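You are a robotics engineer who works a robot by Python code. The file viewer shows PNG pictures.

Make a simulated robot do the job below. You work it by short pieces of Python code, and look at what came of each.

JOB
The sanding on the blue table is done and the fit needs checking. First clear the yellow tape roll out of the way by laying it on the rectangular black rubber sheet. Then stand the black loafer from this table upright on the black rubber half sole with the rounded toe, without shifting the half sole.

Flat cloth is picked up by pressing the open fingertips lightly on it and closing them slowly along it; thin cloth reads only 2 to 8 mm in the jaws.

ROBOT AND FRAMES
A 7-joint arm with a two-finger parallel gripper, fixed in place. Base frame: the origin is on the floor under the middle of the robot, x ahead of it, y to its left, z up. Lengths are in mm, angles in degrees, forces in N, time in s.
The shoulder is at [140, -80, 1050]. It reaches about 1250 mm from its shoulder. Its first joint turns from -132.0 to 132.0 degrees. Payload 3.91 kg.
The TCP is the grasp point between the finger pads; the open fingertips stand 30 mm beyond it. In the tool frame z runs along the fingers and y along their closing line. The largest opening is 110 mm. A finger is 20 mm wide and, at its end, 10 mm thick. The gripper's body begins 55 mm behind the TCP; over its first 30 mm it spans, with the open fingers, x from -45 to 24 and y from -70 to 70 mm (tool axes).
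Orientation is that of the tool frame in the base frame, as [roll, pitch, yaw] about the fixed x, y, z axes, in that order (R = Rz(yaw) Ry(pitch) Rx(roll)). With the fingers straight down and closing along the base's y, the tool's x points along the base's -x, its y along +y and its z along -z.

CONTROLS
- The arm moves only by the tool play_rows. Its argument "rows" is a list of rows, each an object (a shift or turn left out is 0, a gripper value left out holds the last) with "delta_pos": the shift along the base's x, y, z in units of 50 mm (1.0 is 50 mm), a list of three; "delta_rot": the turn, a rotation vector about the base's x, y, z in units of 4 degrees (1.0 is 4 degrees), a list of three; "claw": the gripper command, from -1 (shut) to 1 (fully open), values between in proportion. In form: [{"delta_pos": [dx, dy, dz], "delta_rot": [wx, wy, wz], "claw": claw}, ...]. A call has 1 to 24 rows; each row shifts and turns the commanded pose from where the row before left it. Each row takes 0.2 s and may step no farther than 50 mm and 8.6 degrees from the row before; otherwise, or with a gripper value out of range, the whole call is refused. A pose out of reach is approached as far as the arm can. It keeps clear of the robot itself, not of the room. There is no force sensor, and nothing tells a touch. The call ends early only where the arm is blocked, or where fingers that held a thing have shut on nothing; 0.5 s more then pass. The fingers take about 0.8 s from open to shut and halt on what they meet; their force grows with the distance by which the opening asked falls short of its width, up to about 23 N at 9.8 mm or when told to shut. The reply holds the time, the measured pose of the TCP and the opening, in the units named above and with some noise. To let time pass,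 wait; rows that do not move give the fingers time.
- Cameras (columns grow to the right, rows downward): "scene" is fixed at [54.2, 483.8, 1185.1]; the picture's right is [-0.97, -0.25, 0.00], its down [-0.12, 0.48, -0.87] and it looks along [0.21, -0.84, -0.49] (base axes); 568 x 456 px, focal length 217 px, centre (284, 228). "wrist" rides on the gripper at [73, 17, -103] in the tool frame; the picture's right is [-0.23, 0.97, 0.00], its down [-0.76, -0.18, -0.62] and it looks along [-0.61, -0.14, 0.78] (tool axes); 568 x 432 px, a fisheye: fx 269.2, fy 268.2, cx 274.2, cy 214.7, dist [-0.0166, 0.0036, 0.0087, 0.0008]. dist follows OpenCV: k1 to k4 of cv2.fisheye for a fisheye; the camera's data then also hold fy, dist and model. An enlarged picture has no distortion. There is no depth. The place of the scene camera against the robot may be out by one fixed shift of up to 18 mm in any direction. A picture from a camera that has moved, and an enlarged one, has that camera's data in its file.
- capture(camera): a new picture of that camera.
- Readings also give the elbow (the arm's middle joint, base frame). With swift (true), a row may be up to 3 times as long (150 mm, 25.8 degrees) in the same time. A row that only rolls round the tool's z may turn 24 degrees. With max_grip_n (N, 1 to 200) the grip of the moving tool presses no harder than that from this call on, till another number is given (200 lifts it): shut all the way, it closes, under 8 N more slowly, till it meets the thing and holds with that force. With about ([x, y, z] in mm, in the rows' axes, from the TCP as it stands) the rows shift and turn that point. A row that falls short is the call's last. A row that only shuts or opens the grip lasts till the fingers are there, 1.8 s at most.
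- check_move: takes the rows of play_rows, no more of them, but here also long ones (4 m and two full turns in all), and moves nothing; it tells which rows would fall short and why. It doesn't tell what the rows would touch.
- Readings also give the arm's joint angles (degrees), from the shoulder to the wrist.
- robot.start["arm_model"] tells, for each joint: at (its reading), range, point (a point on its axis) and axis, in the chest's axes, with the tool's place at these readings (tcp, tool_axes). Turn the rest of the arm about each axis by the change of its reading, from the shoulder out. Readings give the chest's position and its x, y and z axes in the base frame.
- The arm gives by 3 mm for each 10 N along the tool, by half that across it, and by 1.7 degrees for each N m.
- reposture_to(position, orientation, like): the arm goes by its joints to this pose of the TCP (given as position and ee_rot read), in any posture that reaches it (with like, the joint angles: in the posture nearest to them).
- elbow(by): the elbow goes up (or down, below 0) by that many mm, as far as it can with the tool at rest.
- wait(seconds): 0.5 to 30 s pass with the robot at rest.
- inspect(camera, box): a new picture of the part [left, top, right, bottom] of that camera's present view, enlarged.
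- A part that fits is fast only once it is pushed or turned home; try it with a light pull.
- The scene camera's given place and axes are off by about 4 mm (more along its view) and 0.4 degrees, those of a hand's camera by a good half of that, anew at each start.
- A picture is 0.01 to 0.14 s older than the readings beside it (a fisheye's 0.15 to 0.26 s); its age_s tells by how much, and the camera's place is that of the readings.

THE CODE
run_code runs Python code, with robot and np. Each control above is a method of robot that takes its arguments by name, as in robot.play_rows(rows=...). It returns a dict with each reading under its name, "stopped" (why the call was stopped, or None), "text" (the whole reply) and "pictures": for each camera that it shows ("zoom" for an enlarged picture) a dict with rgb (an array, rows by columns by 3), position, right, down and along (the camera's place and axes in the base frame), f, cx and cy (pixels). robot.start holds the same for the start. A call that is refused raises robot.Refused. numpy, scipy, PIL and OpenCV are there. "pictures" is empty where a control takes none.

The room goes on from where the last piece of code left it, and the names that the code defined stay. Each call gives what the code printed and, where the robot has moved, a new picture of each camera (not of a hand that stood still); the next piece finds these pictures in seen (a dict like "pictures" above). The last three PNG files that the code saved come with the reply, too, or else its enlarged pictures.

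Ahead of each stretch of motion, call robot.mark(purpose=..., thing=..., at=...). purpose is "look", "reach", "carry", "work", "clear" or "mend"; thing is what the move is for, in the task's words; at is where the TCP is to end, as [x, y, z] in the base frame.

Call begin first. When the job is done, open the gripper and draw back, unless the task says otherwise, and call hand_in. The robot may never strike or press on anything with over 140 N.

Request:
begin()

```text
The code runs in /workdir/runs/start0.
t: 0.0
position: [611.8, -321.4, 720.3]
ee_rot: [179.9, 0.1, 179.9]
width: 110.1
joint angles: [40.1, 44.7, 14.6, 127.1, -48.6, 13.7, 18.2]
elbow: [460.6, -338.5, 1403.1]
chest position: [140.5, -0.8, 1049.8]
chest axes: [[1.0, -0.0002, -0.0001], [0.0002, 1.0, 0.0001], [0.0001, -0.0001, 1.0]]
at 0 s; pictures: scene, wrist
```

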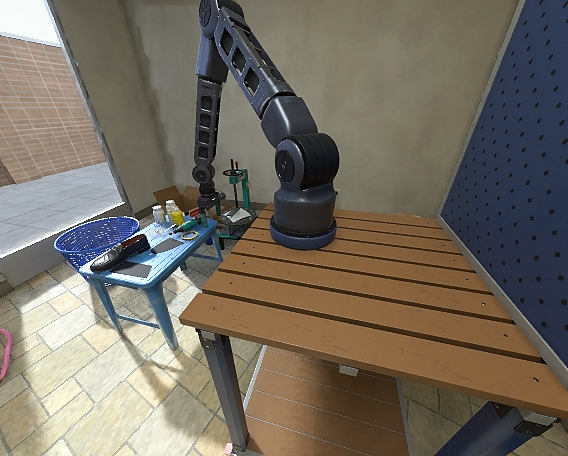

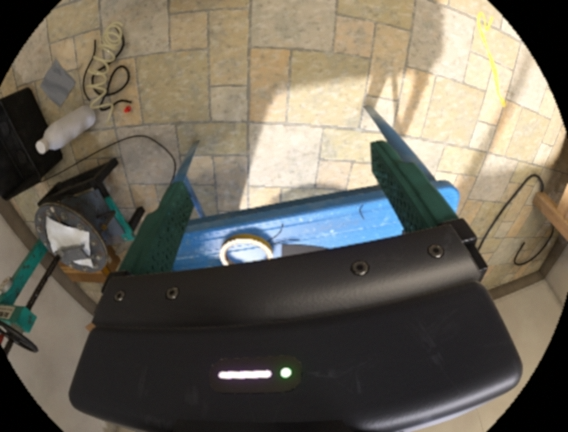

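```python
from PIL import Image
import json
print(robot.start.keys())
print(robot.start['arm_model'])
for k,v in robot.start['pictures'].items():
    print(k,{a:b for a,b in v.items() if a!='rgb'})
r=robot.inspect(camera='scene',box=[70,185,240,310])
z=r['pictures']['zoom']; print({a:b for a,b in z.items() if a!='rgb'}, z['rgb'].shape)
Z0=z
r=robot.inspect(camera='scene',box=[80,220,175,295]); Z1=r['pictures']['zoom']
r=robot.inspect(camera='scene',box=[135,190,230,265]); Z2=r['pictures']['zoom']
```

```text
dict_keys(['stopped', 'text', 't', 'position', 'ee_rot', 'width', 'joint angles', 'elbow', 'chest position', 'chest axes', 'pictures', 'arm_model'])
{'at': [40.06, 44.66, 14.61, 127.11, -48.55, 13.69, 18.19], 'range': [[-129.0, 129.0], [-84.0, 118.0], [-147.0, 147.0], [2.0, 147.0], [-164.0, 164.0], [-115.0, 115.0], [-172.0, 172.0]], 'point': [[-0.1, -79.9, -169.8], [-0.1, -79.9, 0.2], [87.2, -153.3, 115.6], [321.6, -335.7, 354.6], [395.2, -346.7, 206.4], [471.5, -321.7, -123.4], [471.5, -321.7, -193.4]], 'axis': [[0.0001, -0.0001, -1.0], [0.6436, 0.7654, 0.0], [0.538, -0.4523, 0.7113], [0.4854, 0.8561, 0.1773], [0.225, 0.0736, -0.9716], [-0.3119, 0.9501, -0.0002], [0.0002, -0.0002, -1.0]], 'slides': [False, False, False, False, False, False, False], 'tcp': [471.6, -321.7, -328.4], 'tool_axes': [[-1.0, 0.0003, -0.0002], [0.0003, 1.0, -0.0002], [0.0002, -0.0002, -1.0]]}
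scene {'position': array([  54.2,  483.8, 1185.1]), 'right': array([-0.9695, -0.2452,  0.    ]), 'down': array([-0.1205,  0.4764, -0.8709]), 'along': array([ 0.2135, -0.8444, -0.4914]), 'f': 217.0, 'cx': 284.0, 'cy': 228.0, 'age_s': 0.075}
wrist {'position': array([ 539. , -304.1,  822.8]), 'right': array([2.280e-01, 9.736e-01, 4.000e-04]), 'down': array([ 0.7616, -0.1785,  0.623 ]), 'along': array([ 0.6067, -0.1417, -0.7822]), 'f': 269.2, 'cx': 274.2, 'cy': 214.7, 'fy': 268.2, 'dist': array([-0.0166,  0.0036,  0.0087,  0.0008]), 'model': 'fisheye', 'age_s': 0.166}
{'position': array([  54.2,  483.8, 1185.1]), 'right': array([-0.9695, -0.2452,  0.    ]), 'down': array([-0.1205,  0.4764, -0.8709]), 'along': array([ 0.2135, -0.8444, -0.4914]), 'f': 724.9, 'cx': 715.0, 'cy': 162.8, 'age_s': 0.075} (456, 568, 3)
at 0 s; pictures: 002_zoom.png, 003_zoom.png, 004_zoom.png
```

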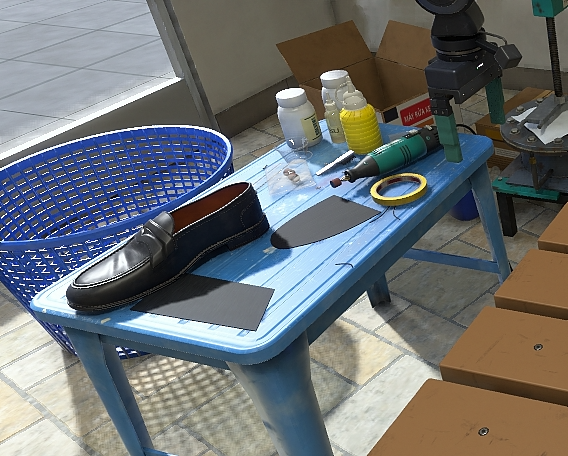

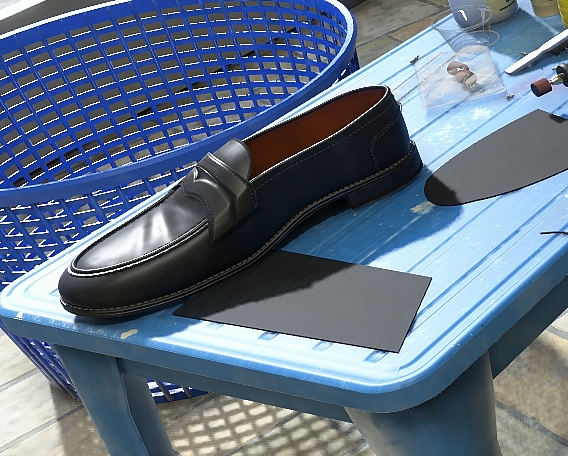

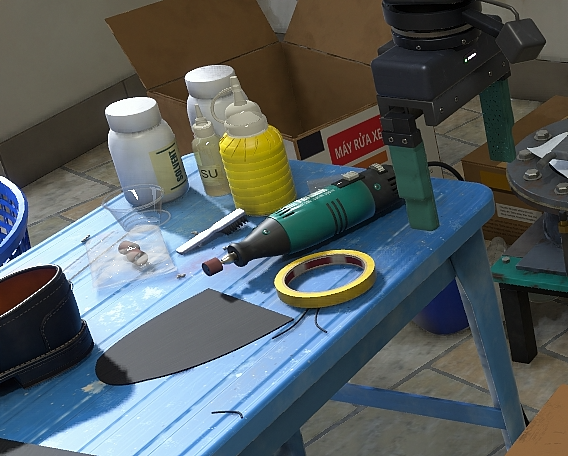

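```python
import cv2
def ray(c,u,v):
    if c.get('model')=='fisheye':
        K=np.array([[c['f'],0,c['cx']],[0,c['fy'],c['cy']],[0,0,1.]])
        p=cv2.fisheye.undistortPoints(np.array([[[u,v]]],float),K,np.array(c['dist'],float))[0,0]
        x,y=p
    else:
        x=(u-c['cx'])/c['f']; y=(v-c['cy'])/c.get('fy',c['f'])
    d=x*np.array(c['right'])+y*np.array(c['down'])+np.array(c['along'])
    return np.array(c['position'],float), d/np.linalg.norm(d)
def onz(c,u,v,z):
    o,d=ray(c,u,v); return o+d*(z-o[2])/d[2]
def tri(*obs):
    A=np.zeros((3,3));b=np.zeros(3);rs=[]
    for c,u,v in obs:
        o,d=ray(c,u,v);M=np.eye(3)-np.outer(d,d);A+=M;b+=M@o;rs.append((o,M))
    p=np.linalg.solve(A,b)
    return p,[float(np.linalg.norm(M@(p-o))) for o,M in rs]
def proj(c,P):
    P=np.atleast_2d(np.array(P,float))-np.array(c['position'])
    q=np.stack([P@np.array(c['right']),P@np.array(c['down']),P@np.array(c['along'])],1)
    if c.get('model')=='fisheye':
        r=np.hypot(q[:,0],q[:,1]);th=np.arctan2(r,q[:,2]);k=c['dist']
        td=th*(1+k[0]*th**2+k[1]*th**4+k[2]*th**6+k[3]*th**8)
        return np.stack([c['cx']+c['f']*td*q[:,0]/r,c['cy']+c['fy']*td*q[:,1]/r],1)
    return np.stack([c['cx']+c['f']*q[:,0]/q[:,2],c['cy']+c.get('fy',c['f'])*q[:,1]/q[:,2]],1)
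np.set_printoptions(precision=1,suppress=True)
W0=robot.start['pictures']['wrist']; S0=robot.start['pictures']['scene']
WZ0=robot.inspect(camera='wrist',box=[195,190,335,290])['pictures']['zoom']
WZ1=robot.inspect(camera='wrist',box=[300,150,480,280])['pictures']['zoom']
Z3=robot.inspect(camera='scene',box=[160,215,220,260])['pictures']['zoom']
for z in (WZ0,WZ1,Z3): print({a:b for a,b in z.items() if a!='rgb'}, z['rgb'].shape)
```

```text
{'position': array([ 539. , -304.1,  822.8]), 'right': array([0.2, 1. , 0. ]), 'down': array([ 0.8, -0.2,  0.6]), 'along': array([ 0.6, -0.1, -0.8]), 'f': 1034.3, 'cx': 323.0, 'cy': 178.9, 'age_s': 0.166} (568, 568, 3)
{'position': array([ 539. , -304.1,  822.8]), 'right': array([0.2, 1. , 0. ]), 'down': array([ 0.8, -0.2,  0.6]), 'along': array([ 0.6, -0.1, -0.8]), 'f': 630.9, 'cx': -60.8, 'cy': 282.9, 'age_s': 0.166} (568, 568, 3)
{'position': array([  54.2,  483.8, 1185.1]), 'right': array([-1. , -0.2,  0. ]), 'down': array([-0.1,  0.5, -0.9]), 'along': array([ 0.2, -0.8, -0.5]), 'f': 2053.8, 'cx': 1173.9, 'cy': 138.1, 'age_s': 0.075} (456, 568, 3)
at 0 s; pictures: 005_zoom.png, 006_zoom.png, 007_zoom.png
```

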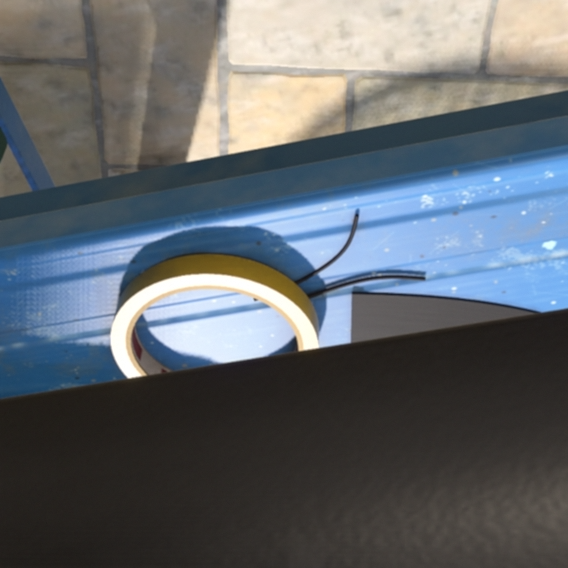

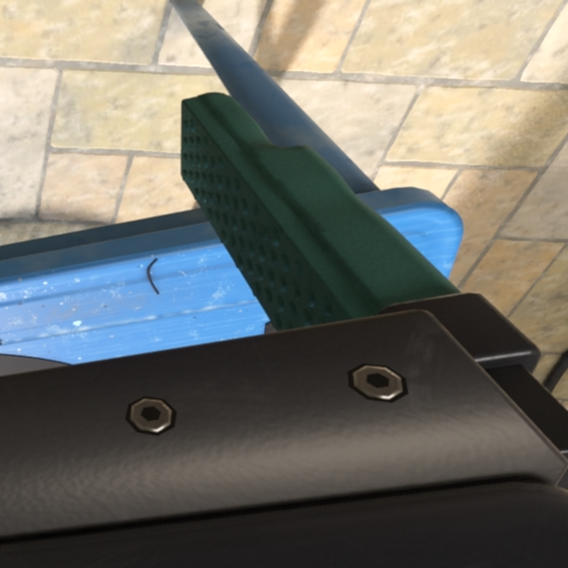

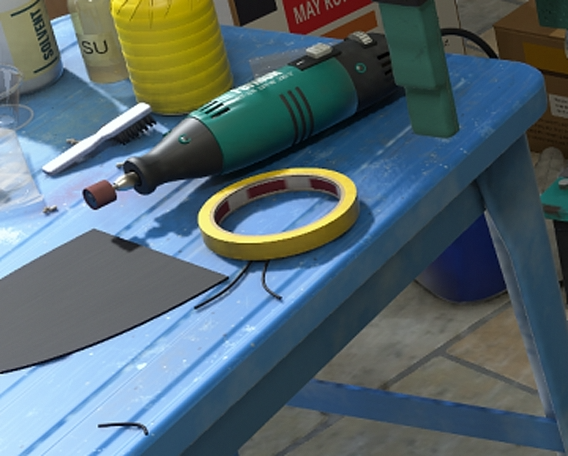

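```python
print(tri((Z3,282,299),(WZ0,357,209)))
print(tri((Z3,195,307),(WZ0,426,276)))
print(tri((Z3,229,277),(WZ0,352,292)))
print(tri((Z3,147,434),(WZ1,157,259)))
print(tri((Z3,98,426),(WZ1,158,293)))
```

```text
(array([ 795.6, -349.6,  518.3]), [2.3424378225070908, 2.342437822507201])
(array([ 838.4, -329.8,  517.9]), [3.0100813798912975, 3.010081379891192])
(array([ 838.9, -361.1,  518.9]), [2.5526561978749287, 2.5526561978747093])
(array([ 793. , -226.4,  513.6]), [1.6144383269083853, 1.6144383269082307])
(array([ 822.3, -225.9,  513.1]), [2.4418286307803925, 2.4418286307802366])
at 0 s; pictures: none, as the robot has not moved
```

```python
from scipy.spatial.transform import Rotation as Rot
Z4=robot.inspect(camera='scene',box=[185,190,240,234])['pictures']['zoom']
def draw(c,pts,name,scale=2,lines=None):
    im=cv2.resize(np.ascontiguousarray(c['rgb']),None,fx=scale,fy=scale,interpolation=cv2.INTER_CUBIC)
    if len(pts):
      for p in proj(c,pts):
        cv2.circle(im,(int((p[0]+.5)*scale),int((p[1]+.5)*scale)),3,(255,0,0),-1)
    for L in (lines or []):
        q=((proj(c,L)+.5)*scale).astype(np.int32)
        cv2.polylines(im,[q],False,(255,0,255),1,cv2.LINE_AA)
    Image.fromarray(im).save(name)
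P=np.array(robot.start['position']);R=Rot.from_euler('xyz',robot.start['ee_rot'],degrees=True).as_matrix()
pts=[P+R@np.array([x,y,30]) for x in(-10,10) for y in(-65,-55,55,65)]
draw(Z4,pts,'a.png')
def ortho(c,z,x0,x1,y0,y1,s,name=None,grid=50):
    # picture: up = +x, left=+y
    xs=np.arange(x1,x0,-1/s);ys=np.arange(y1,y0,-1/s)
    Y,X=np.meshgrid(ys,xs)
    uv=proj(c,np.stack([X.ravel(),Y.ravel(),np.full(X.size,z)],1)).astype(np.float32)
    im=cv2.remap(np.ascontiguousarray(c['rgb']),uv[:,0].reshape(X.shape),uv[:,1].reshape(X.shape),cv2.INTER_CUBIC)
    if grid:
      for x in range(int(np.ceil(x0/grid)*grid),x1,grid):
        r=int((x1-x)*s);cv2.line(im,(0,r),(im.shape[1],r),(255,255,0),1);cv2.putText(im,str(x),(2,r-2),0,.4,(255,0,0),1)
      for y in range(int(np.ceil(y0/grid)*grid),y1,grid):
        r=int((y1-y)*s);cv2.line(im,(r,0),(r,im.shape[0]),(255,255,0),1);cv2.putText(im,str(y),(r+2,12),0,.4,(255,0,0),1)
    if name: Image.fromarray(im).save(name)
    return im
ortho(Z0,516,740,1250,-750,0,1.5,'b.png');
```

```text
at 0 s; pictures: a.png, b.png
```

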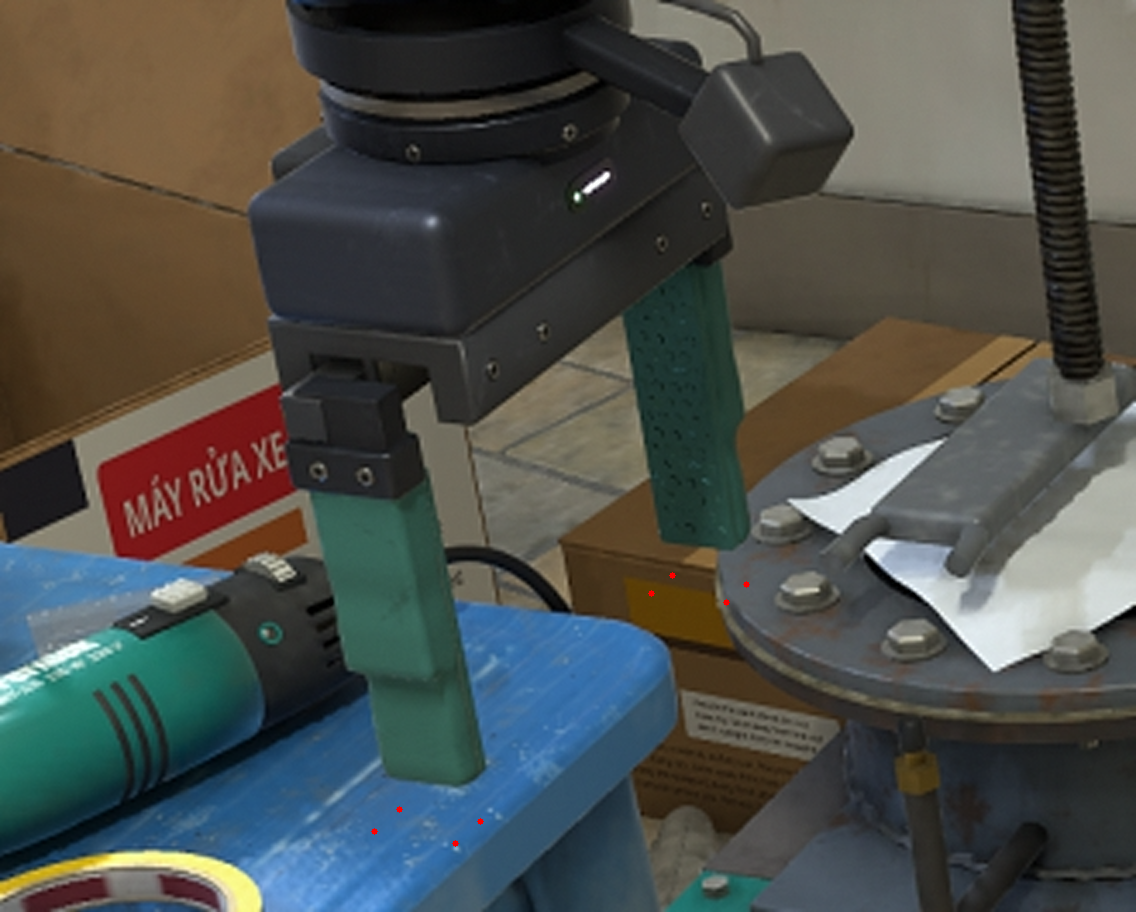

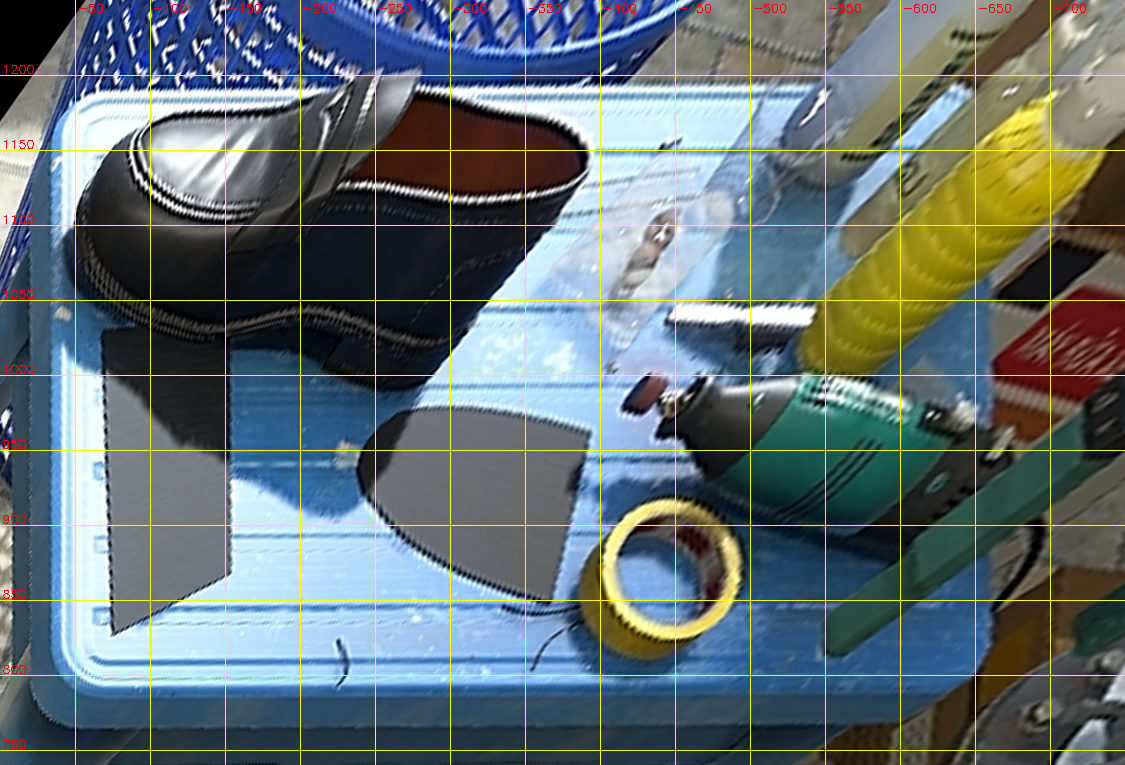

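```python
d_=(P+R@np.array([0,0,30])-Z4['position'])@Z4['along']
sh=(-4.7*Z4['right']+27*Z4['down'])*d_/Z4['f']
o,dd=ray(Z4,280,330); sh=sh-dd*(sh@dd)
print(sh)
def cs(c,s=None):
    c=dict(c);c['position']=np.array(c['position'])+(sh if s is None else s);return c
for a,b in [((282,299),(WZ0,357,209)),((195,307),(WZ0,426,276)),((229,277),(WZ0,352,292)),((147,434),(WZ1,157,259)),((98,426),(WZ1,158,293))]:
    print(tri((cs(Z3),*a),b))
Image.fromarray(cv2.resize(Z3['rgb'][140:320,170:390],None,fx=5,fy=5,interpolation=cv2.INTER_CUBIC)).save('a.png')
Image.fromarray(cv2.resize(WZ0['rgb'][190:400,90:440],None,fx=3,fy=3,interpolation=cv2.INTER_CUBIC)).save('b.png')
```

```text
[  0.4   6.8 -10.8]
(array([ 806.9, -352.5,  500.9]), [0.10874680412586944, 0.10874680412568556])
(array([ 849.6, -331.4,  502.1]), [0.0639453139100579, 0.06394531390993545])
(array([ 851.2, -364.3,  501.9]), [0.4770093018176385, 0.47700930181755824])
(array([ 800.5, -223.9,  500.1]), [1.1603265024176725, 1.1603265024179554])
(array([ 830.1, -223.5,  499.8]), [0.6309861303764928, 0.6309861303767221])
at 0 s; pictures: a.png, b.png
```

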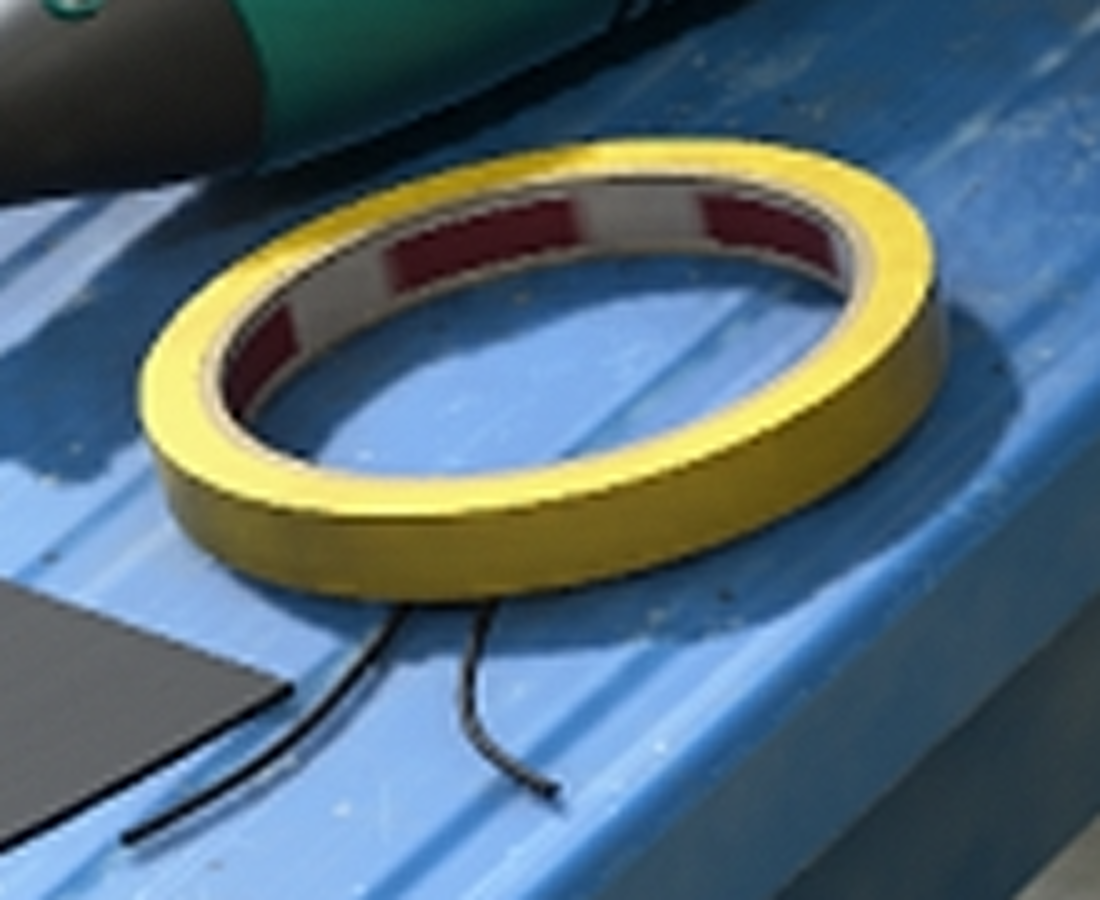

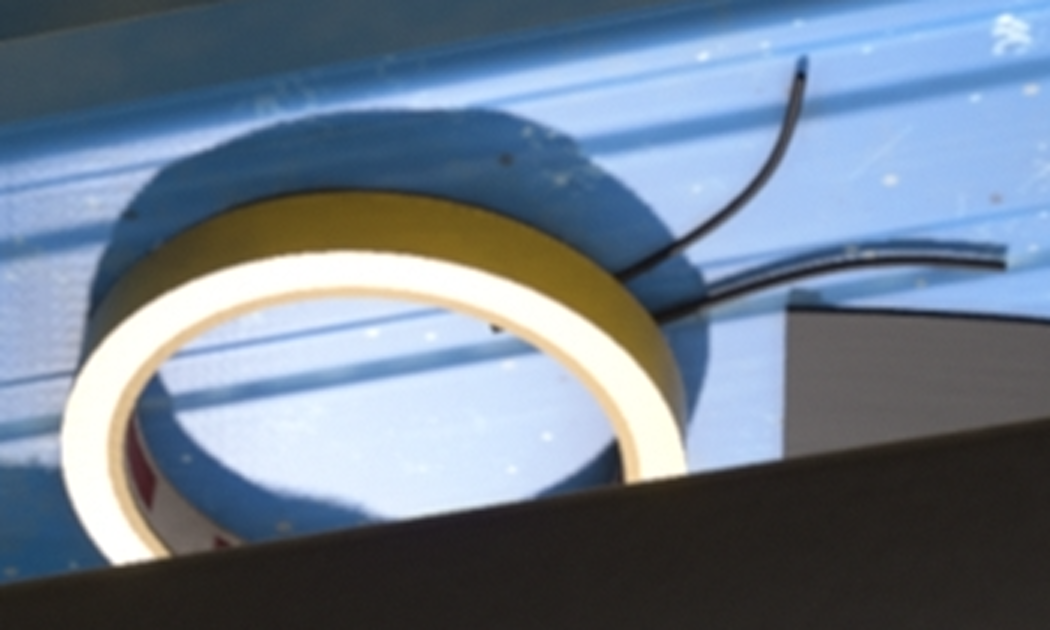

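```python
from scipy.optimize import least_squares
def circ(pts):
    pts=np.array(pts)[:,:2]
    s=least_squares(lambda p:np.linalg.norm(pts-p[:2],axis=1)-p[2],[*pts.mean(0),45]);return s.x,np.abs(s.fun).max()
top=[(139,395),(160,455),(250,503),(400,517),(600,487),(800,405),(900,330),(935,260),(890,180),(700,138),(500,158),(300,228),(180,310)]
wt=[(62,440),(80,525),(112,565),(100,350),(200,278),(340,250),(500,280),(620,352),(680,440)]
for z in (510,512,514,516):
    print(z,circ([onz(cs(Z3),170+u/5-.4,140+v/5-.4,z) for u,v in top]),circ([onz(WZ0,90+u/3-.33,190+v/3-.33,z) for u,v in wt]))
bot=[(180,525),(280,585),(430,603),(600,578),(800,495),(920,405)]
print(circ([onz(cs(Z3),170+u/5-.4,140+v/5-.4,501) for u,v in bot]))
ortho(cs(Z0),501,740,1250,-750,0,1.5,'b.png');
Z5=robot.inspect(camera='scene',box=[86,228,156,282])['pictures']['zoom']
draw(Z5,[],'a.png')
```

```text
510 (array([ 864.3, -433.3,   45.7]), np.float64(1.2798829445727051)) (array([ 864.3, -430. ,   45.8]), np.float64(0.5123366402438023))
512 (array([ 861.9, -430.5,   45.6]), np.float64(1.2760297247127568)) (array([ 862.2, -429.2,   45.5]), np.float64(0.5090608304050264))
514 (array([ 859.5, -427.7,   45.4]), np.float64(1.2721765047021094)) (array([ 860.1, -428.4,   45.2]), np.float64(0.5057850207025467))
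516 (array([ 857. , -425. ,   45.3]), np.float64(1.2683232850546275)) (array([ 858. , -427.6,   44.9]), np.float64(0.5025092106573226))
(array([ 861.4, -428.8,   45.1]), np.float64(1.2012059556232728))
at 0 s; pictures: b.png, a.png
```

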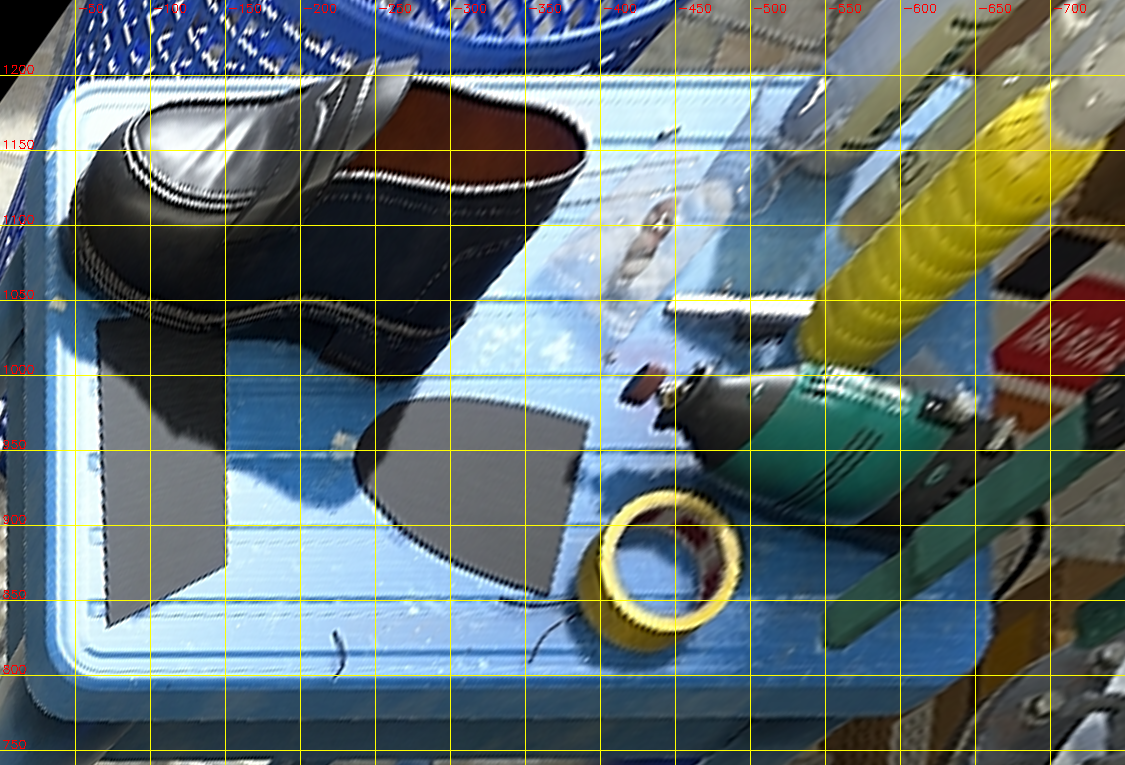

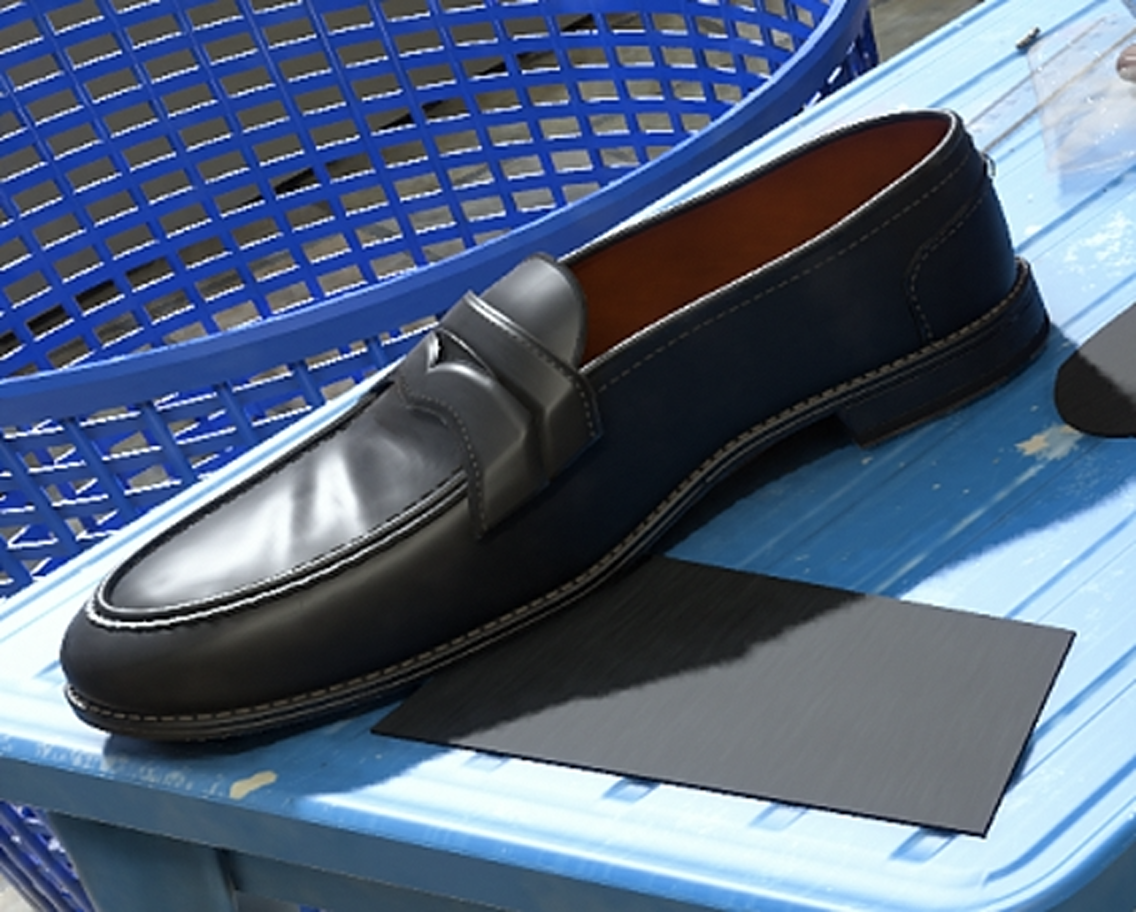

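```python
st=dict(robot.start)
def Rdown(a): return Rot.from_euler('z',a,degrees=True)*Rot.from_matrix(np.diag([-1.,1,-1]))
def cur(): return np.array(st['position'],float),Rot.from_euler('xyz',st['ee_rot'],degrees=True)
def mkrows(way,Rt=None,step=35,claw=None,rstep=7.5,ease=True,smooth=0,rspan=(0,1),cspan=(0,0),claw0=None):
    p0,R0=cur(); pts=np.array([p0]+[np.array(w,float) for w in way])
    for _ in range(smooth):
        q=[pts[0]]
        for i in range(len(pts)-1):
            a,b=pts[i],pts[i+1]
            if i>0:q.append(.75*a+.25*b)
            if i<len(pts)-2:q.append(.25*a+.75*b)
        q.append(pts[-1]);pts=np.array(q)
    s=np.r_[0,np.cumsum(np.linalg.norm(np.diff(pts,axis=0),axis=1))]
    rv=(Rt*R0.inv()).as_rotvec(degrees=True) if Rt is not None else np.zeros(3)
    for n in range(2,25):
        t=np.linspace(0,1,n+1); e=(0.35*t+0.65*(.5-.5*np.cos(np.pi*t))) if ease else t
        er=np.clip((e-rspan[0])/(rspan[1]-rspan[0]),0,1)
        if np.diff(e).max()*s[-1]<=step and np.diff(er).max()*np.linalg.norm(rv)<=rstep:break
    Pn=np.stack([np.interp(e*s[-1],s,pts[:,k]) for k in range(3)],1)
    rows=[]
    for i in range(n):
        r={'delta_pos':((Pn[i+1]-Pn[i])/50).tolist(),'delta_rot':(rv*(er[i+1]-er[i])/4).tolist()}
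        if claw is not None and e[i+1]>=cspan[0]: r['claw']=claw
        rows.append(r)
    return rows
def play(rows,**k):
    global st
    r=robot.play_rows(rows=rows,**k); st=r
    print(len(rows),'rows |',r['stopped'],r['t'],r['position'],r['ee_rot'],r['width'],r['joint angles']); return r
rows=mkrows([(850,-424,700),(861,-429,650)],Rdown(77),step=42,smooth=3)
print(robot.check_move(rows=rows)['text'])
robot.mark(purpose='reach',thing='yellow tape roll',at=[861,-429,533])
play(rows);
```

```text
every row is in reach
15 rows | None 3.5 [861.3, -428.8, 652.1] [-179.9, 0.1, -102.9] 110.1 [51.3, 71.3, 39.7, 85.6, -58.1, 45.2, -65.0]
at 4 s; pictures: scene, wrist
```

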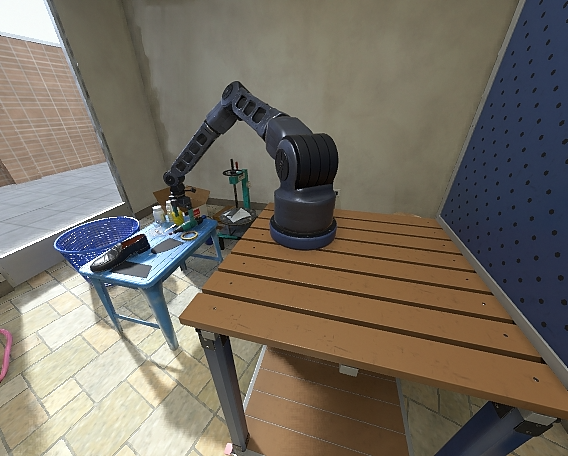

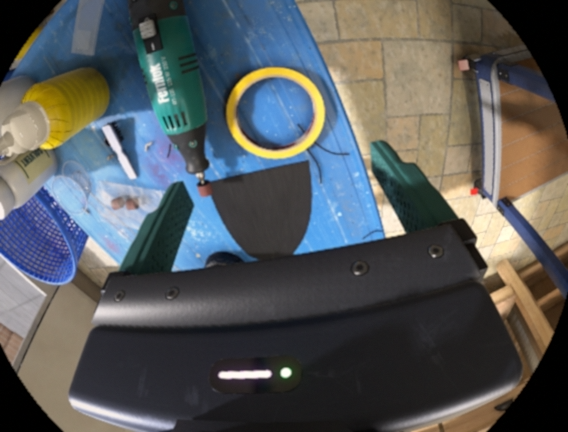

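```python
r=robot.capture(camera='wrist'); W1=r['pictures']['wrist']; print(r['text'])
W1a=robot.inspect(camera='wrist',box=[190,50,370,270])['pictures']['zoom']
W1b=robot.inspect(camera='wrist',box=[110,0,300,210])['pictures']['zoom']
S1=robot.inspect(camera='scene',box=[155,185,225,245])['pictures']['zoom']
def ring(c,r,z): 
    t=np.linspace(0,2*np.pi,80);return np.stack([c[0]+r*np.cos(t),c[1]+r*np.sin(t),np.full(80,z)],1)
draw(W1a,[],'a.png',lines=[ring((861,-429),45.5,513)])
ortho(W1,501,760,1100,-650,-200,2.4,'b.png');
P,R=cur();R=R.as_matrix()
draw(cs(S1),[P+R@np.array([x,y,30]) for x in(-10,10) for y in(-65,-55,55,65)],'c.png')
```

```text
taken
at 4 s; pictures: a.png, b.png, c.png
```

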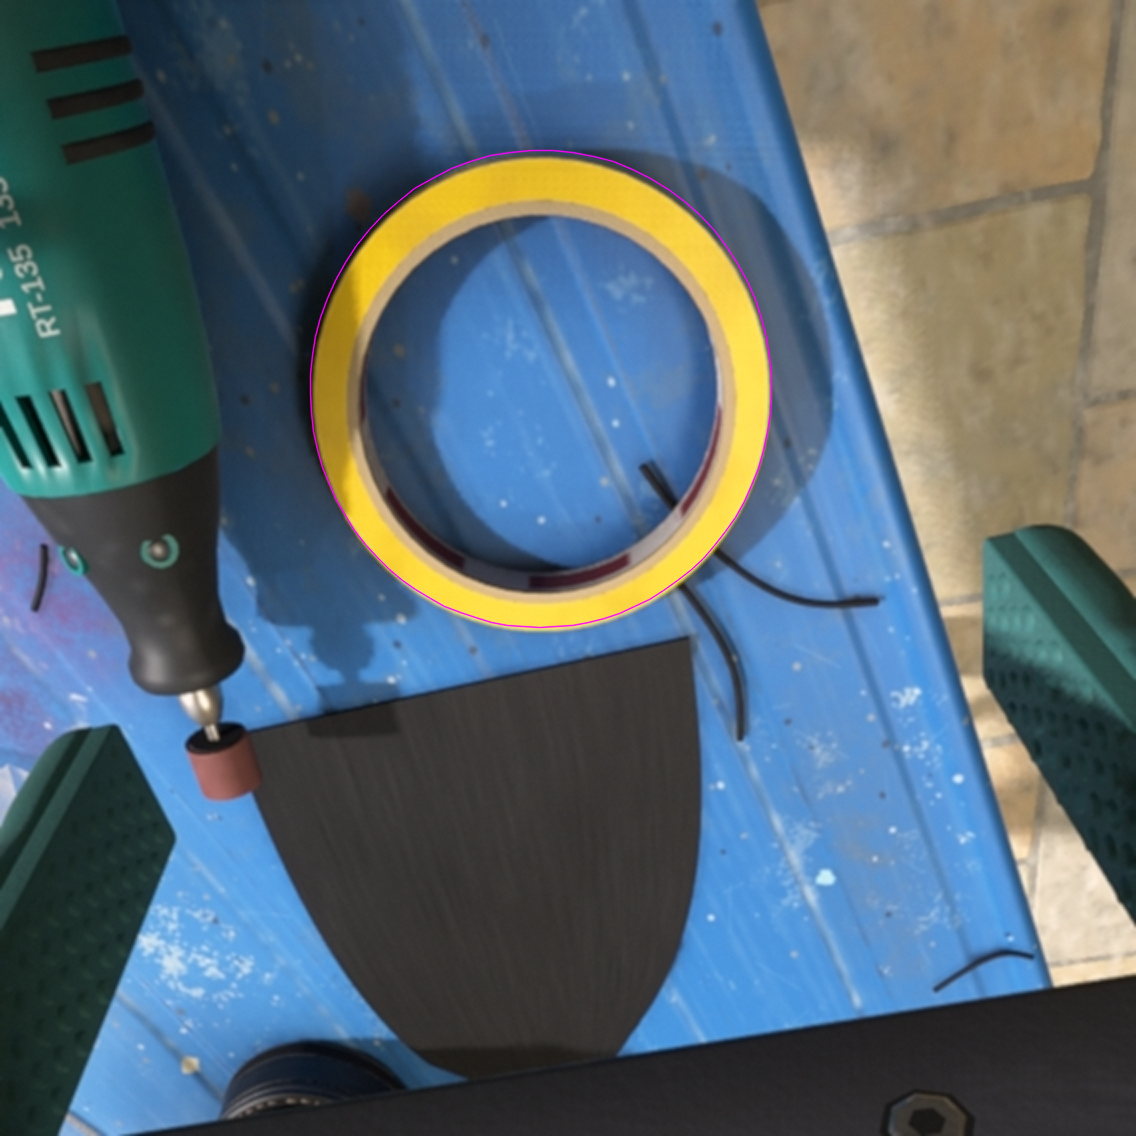

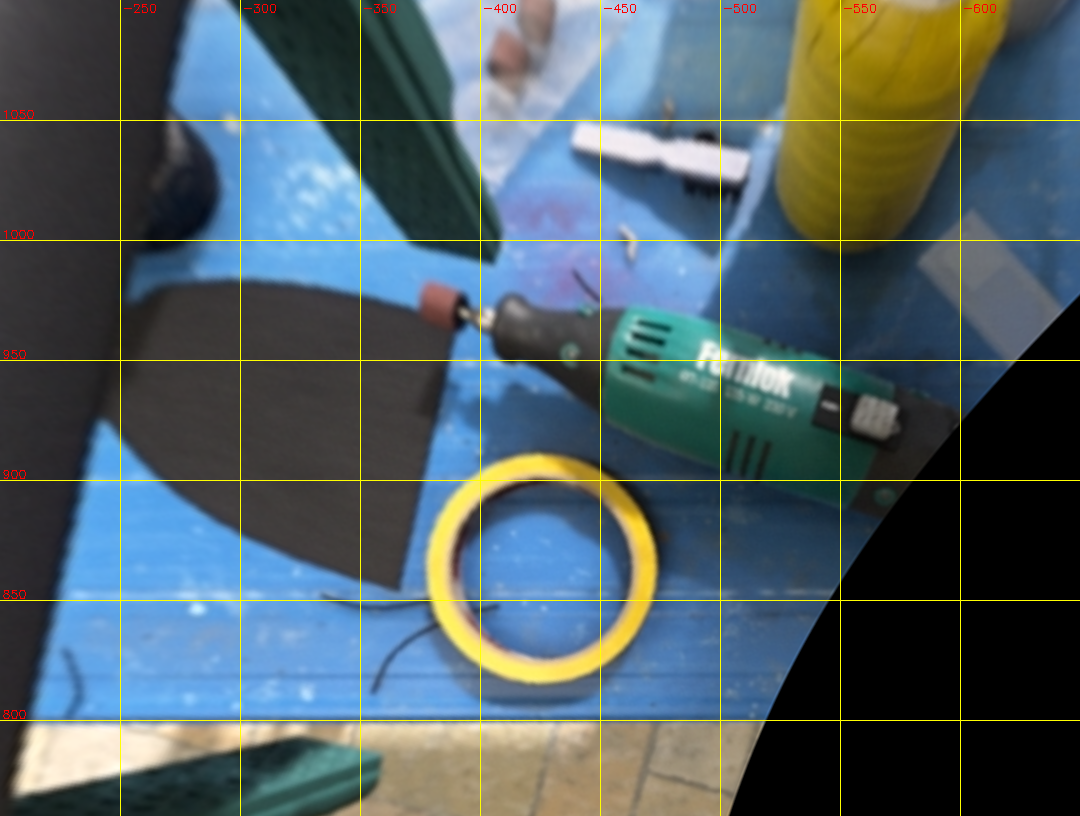

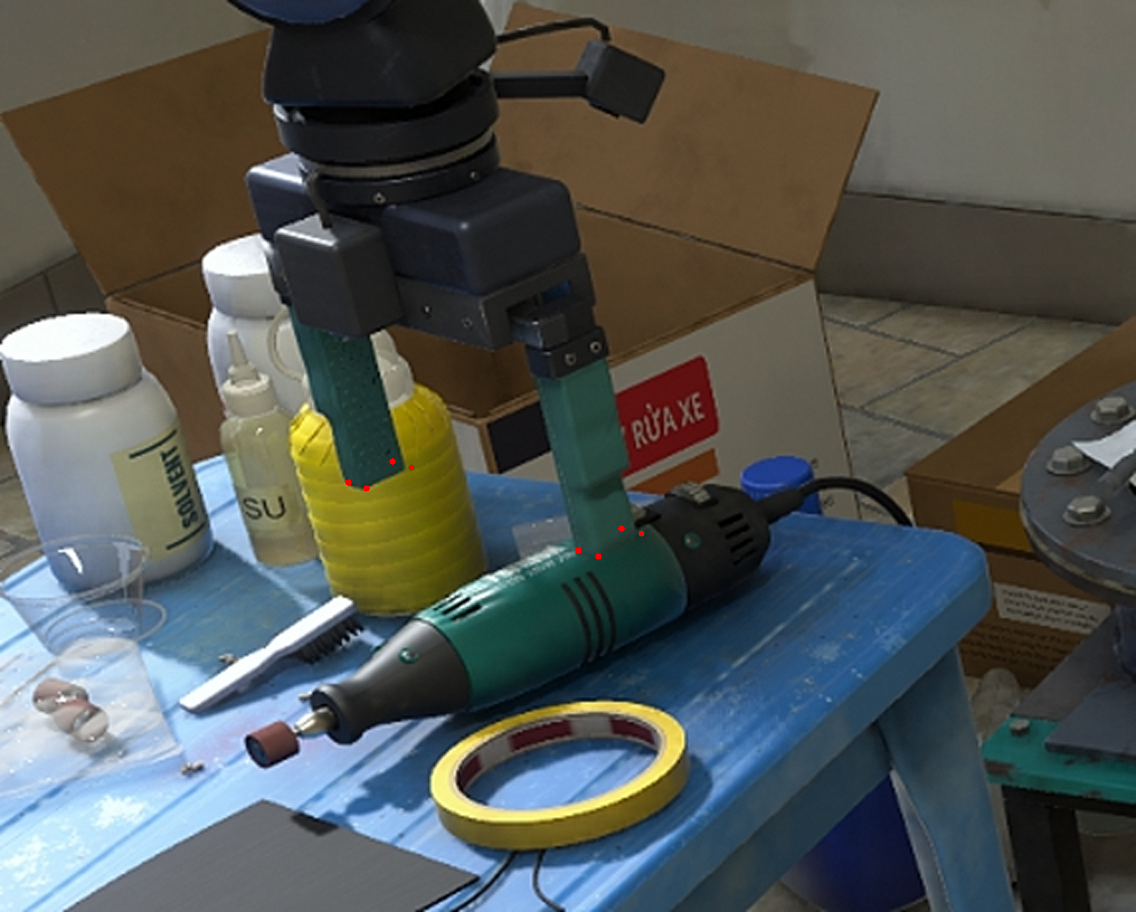

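```python
h=lambda u,v:(u/2-.25,v/2-.25)
print(W1['position'],W1a['position'],seen['wrist']['position'])
print(tri((cs(Z3),282,299),(WZ0,357,209),(W1a,*h(880,601))), tri((WZ0,357,209),(W1a,*h(880,601))))
print(tri((cs(Z3),195,307),(WZ0,426,276),(W1a,*h(742,741))), tri((WZ0,426,276),(W1a,*h(742,741))))
print(tri((cs(Z3),229,277),(WZ0,352,292),(W1a,*h(690,637))), tri((WZ0,352,292),(W1a,*h(690,637))))
print(tri((cs(Z3),98,426),(WZ1,158,293),(W1a,*h(935,990))), tri((WZ1,158,293),(W1a,*h(935,990))))
print('drum',tri((cs(S1),*h(272,745)),(W1a,*h(223,762))))
print('collet',tri((cs(S1),*h(315,722)),(W1a,*h(203,705))))
print('screw',tri((cs(S1),*h(408,656)),(W1a,*h(159,551))))
print('switch',tri((cs(Z3),318,49),(W1,149,28)))
for u,v in [(218,440),(205,330),(160,140),(120,0),(220,580),(244,650)]: print(onz(W1a,*h(u,v),530))
```

```text
[ 828.6 -495.8  751.8] [ 828.6 -495.8  751.8] [ 828.6 -495.8  751.8]
(array([ 809.2, -353.5,  499.1]), [1.1748034896118655, 0.7964299611698392, 1.060858399248855]) (array([ 810. , -352.8,  497.8]), [0.31676184245853073, 0.31676184245841904])
(array([ 851.2, -332.2,  500.7]), [0.74090259415579, 0.703270268860987, 0.5666925931452316]) (array([ 851.9, -331.6,  499.7]), [0.019731346070825075, 0.01973134607093777])
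(array([ 852.6, -364.9,  500.9]), [0.8356298010067372, 0.5417675858253306, 0.44865500776653167]) (array([ 853.1, -364.6,  500.6]), [0.11848944461960884, 0.11848944461974247])
(array([ 830.1, -223.6,  499.7]), [0.4729680564028117, 0.7991960868558851, 0.3512823307273101]) (array([ 830.1, -223.8,  500.1]), [0.5512367118863436, 0.5512367118863811])
drum (array([ 958.6, -395.1,  525. ]), [0.10292989989657154, 0.10292989989667381])
collet (array([ 951.7, -410.7,  527.5]), [0.6810984965163996, 0.6810984965164942])
screw (array([ 933.1, -446.1,  539.6]), [0.12118315556371449, 0.12118315556404037])
switch (array([ 903. , -548.6,  556.4]), [0.09956111498841871, 0.09956111498833205])
[ 914.5 -456.5  530. ]
[ 905.3 -473.3  530. ]
[ 894.7 -499.9  530. ]
[ 888.9 -517.2  530. ]
[ 930.7 -433.4  530. ]
[ 935.4 -418.3  530. ]
at 4 s; pictures: none, as the robot has not moved
```

```python
st['position']=(np.array(W1['position'])-Rdown(77).apply([73,17,-103])).tolist(); print(st['position'])
robot.mark(purpose='reach',thing='yellow tape roll',at=[821.7,-419,534])
rows=mkrows([(822,-419,590),(821.7,-419,534)],Rdown(77),step=24,smooth=2,claw=-0.35)
play(rows+[{'claw':-0.35}]);
W2=robot.capture(camera='wrist')['pictures']['wrist']
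print(np.array(W2['position'])-Rdown(77).apply([73,17,-103]))
S2=robot.inspect(camera='scene',box=[170,210,218,248])['pictures']['zoom']
```

```text
[861.5857180684511, -428.49515319452354, 648.8]
9 rows | None 5.6 [820.6, -419.9, 536.2] [-179.8, 0.2, -102.9] 35.9 [50.0, 77.9, 34.1, 86.3, -64.4, 37.2, -60.2]
[ 820.3 -420.3  535.2]
at 6 s; pictures: scene, wrist, 019_zoom.png
```

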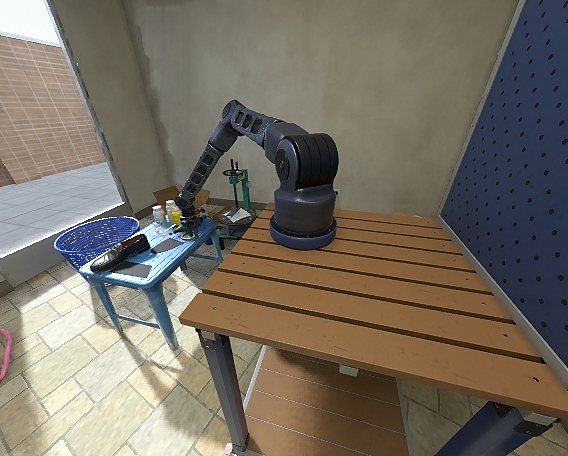

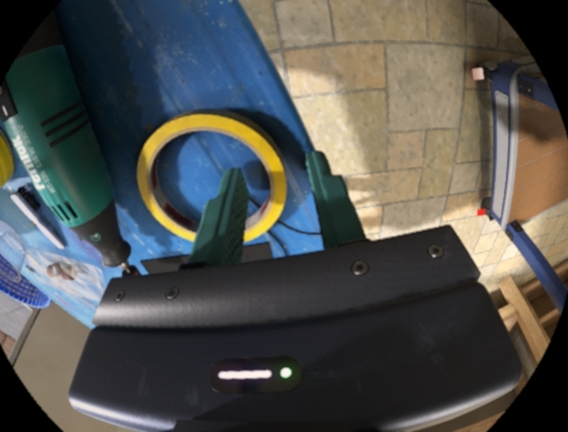

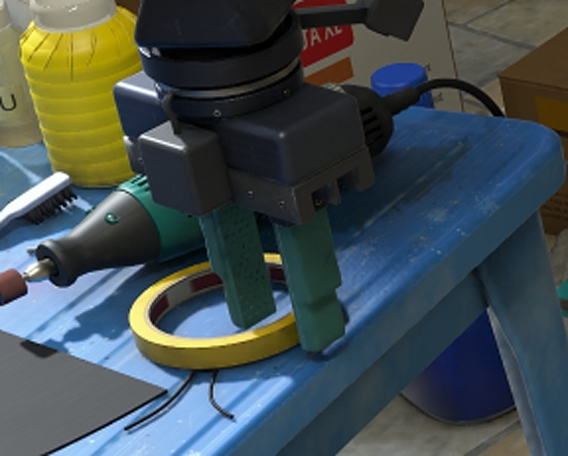

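```python
cmdP=np.array([821.0,-419.7,535.2]); cmdR=Rdown(77)
def cur(): return cmdP.copy(),cmdR
def play(rows,**k):
    global st,cmdP,cmdR
    r=robot.play_rows(rows=rows,**k); st=r
    for w in rows:
        cmdP=cmdP+50*np.array(w.get('delta_pos',[0,0,0])); cmdR=Rot.from_rotvec(4*np.array(w.get('delta_rot',[0,0,0.])),degrees=True)*cmdR
    if r['stopped']:
        cmdP=np.array(r['position'],float); cmdR=Rot.from_euler('xyz',r['ee_rot'],degrees=True)
    print(len(rows),'rows |',r['stopped'],r['t'],r['position'],r['ee_rot'],r['width'],r['joint angles'],'cmd',cmdP); return r
r=play([{'delta_pos':[0.02,0.01,-0.04],'claw':-1},{'claw':-1}])
if 5<r['width']<15:
    robot.mark(purpose='carry',thing='yellow tape roll',at=[891,-100,536])
    play(mkrows([(822,-419,590),(850,-300,660),(880,-175,640)],step=40,smooth=3))
    W3=robot.capture(camera='wrist')['pictures']['wrist']
    S3=robot.inspect(camera='scene',box=[110,205,210,285])['pictures']['zoom']
```

```text
2 rows | None 6.2 [821.3, -419.6, 535.3] [179.6, -0.1, -103.0] 9.4 [49.8, 78.0, 34.0, 85.9, -64.1, 37.7, -60.4] cmd [ 822.  -419.2  533.2]
11 rows | None 8.9 [878.1, -175.4, 640.7] [179.9, -0.1, -102.9] 9.3 [34.0, 68.8, 37.8, 94.5, -62.1, 40.4, -40.2] cmd [ 880. -175.  640.]
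at 9 s; pictures: scene, wrist, 024_zoom.png
```

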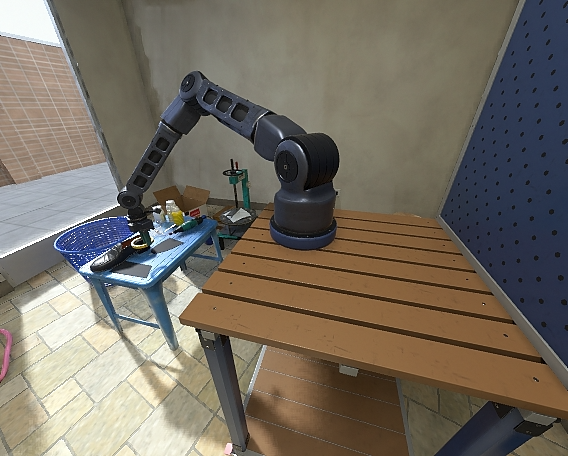

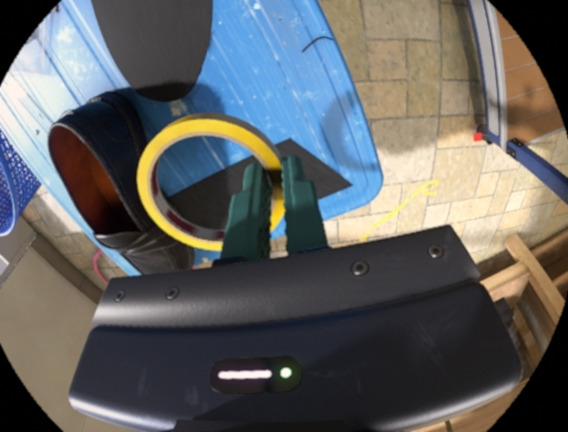

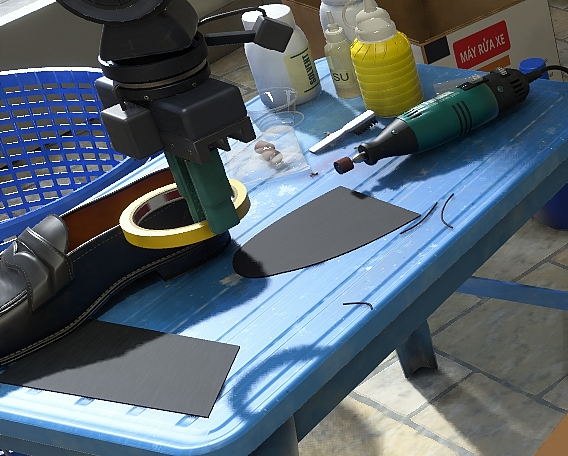

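```python
W3a=robot.inspect(camera='wrist',box=[35,80,215,290])['pictures']['zoom']
W3b=robot.inspect(camera='wrist',box=[120,90,370,270])['pictures']['zoom']
def gam(c,g=0.6):
    c=dict(c);c['rgb']=(255*(c['rgb']/255.)**g).astype(np.uint8);return c
T=np.array(W3['position'])-cmdR.apply([73,17,-103]);print(T)
draw(gam(W3a),[],'a.png')
draw(W3b,[],'c.png',lines=[ring(T[:2]+[39.3,-9.1],45.3,T[2]-21)])
ortho(gam(W3),501,780,1200,-400,0,2.4,'b.png');
```

```text
[ 876.8 -174.3  638.3]
at 9 s; pictures: a.png, c.png, b.png
```

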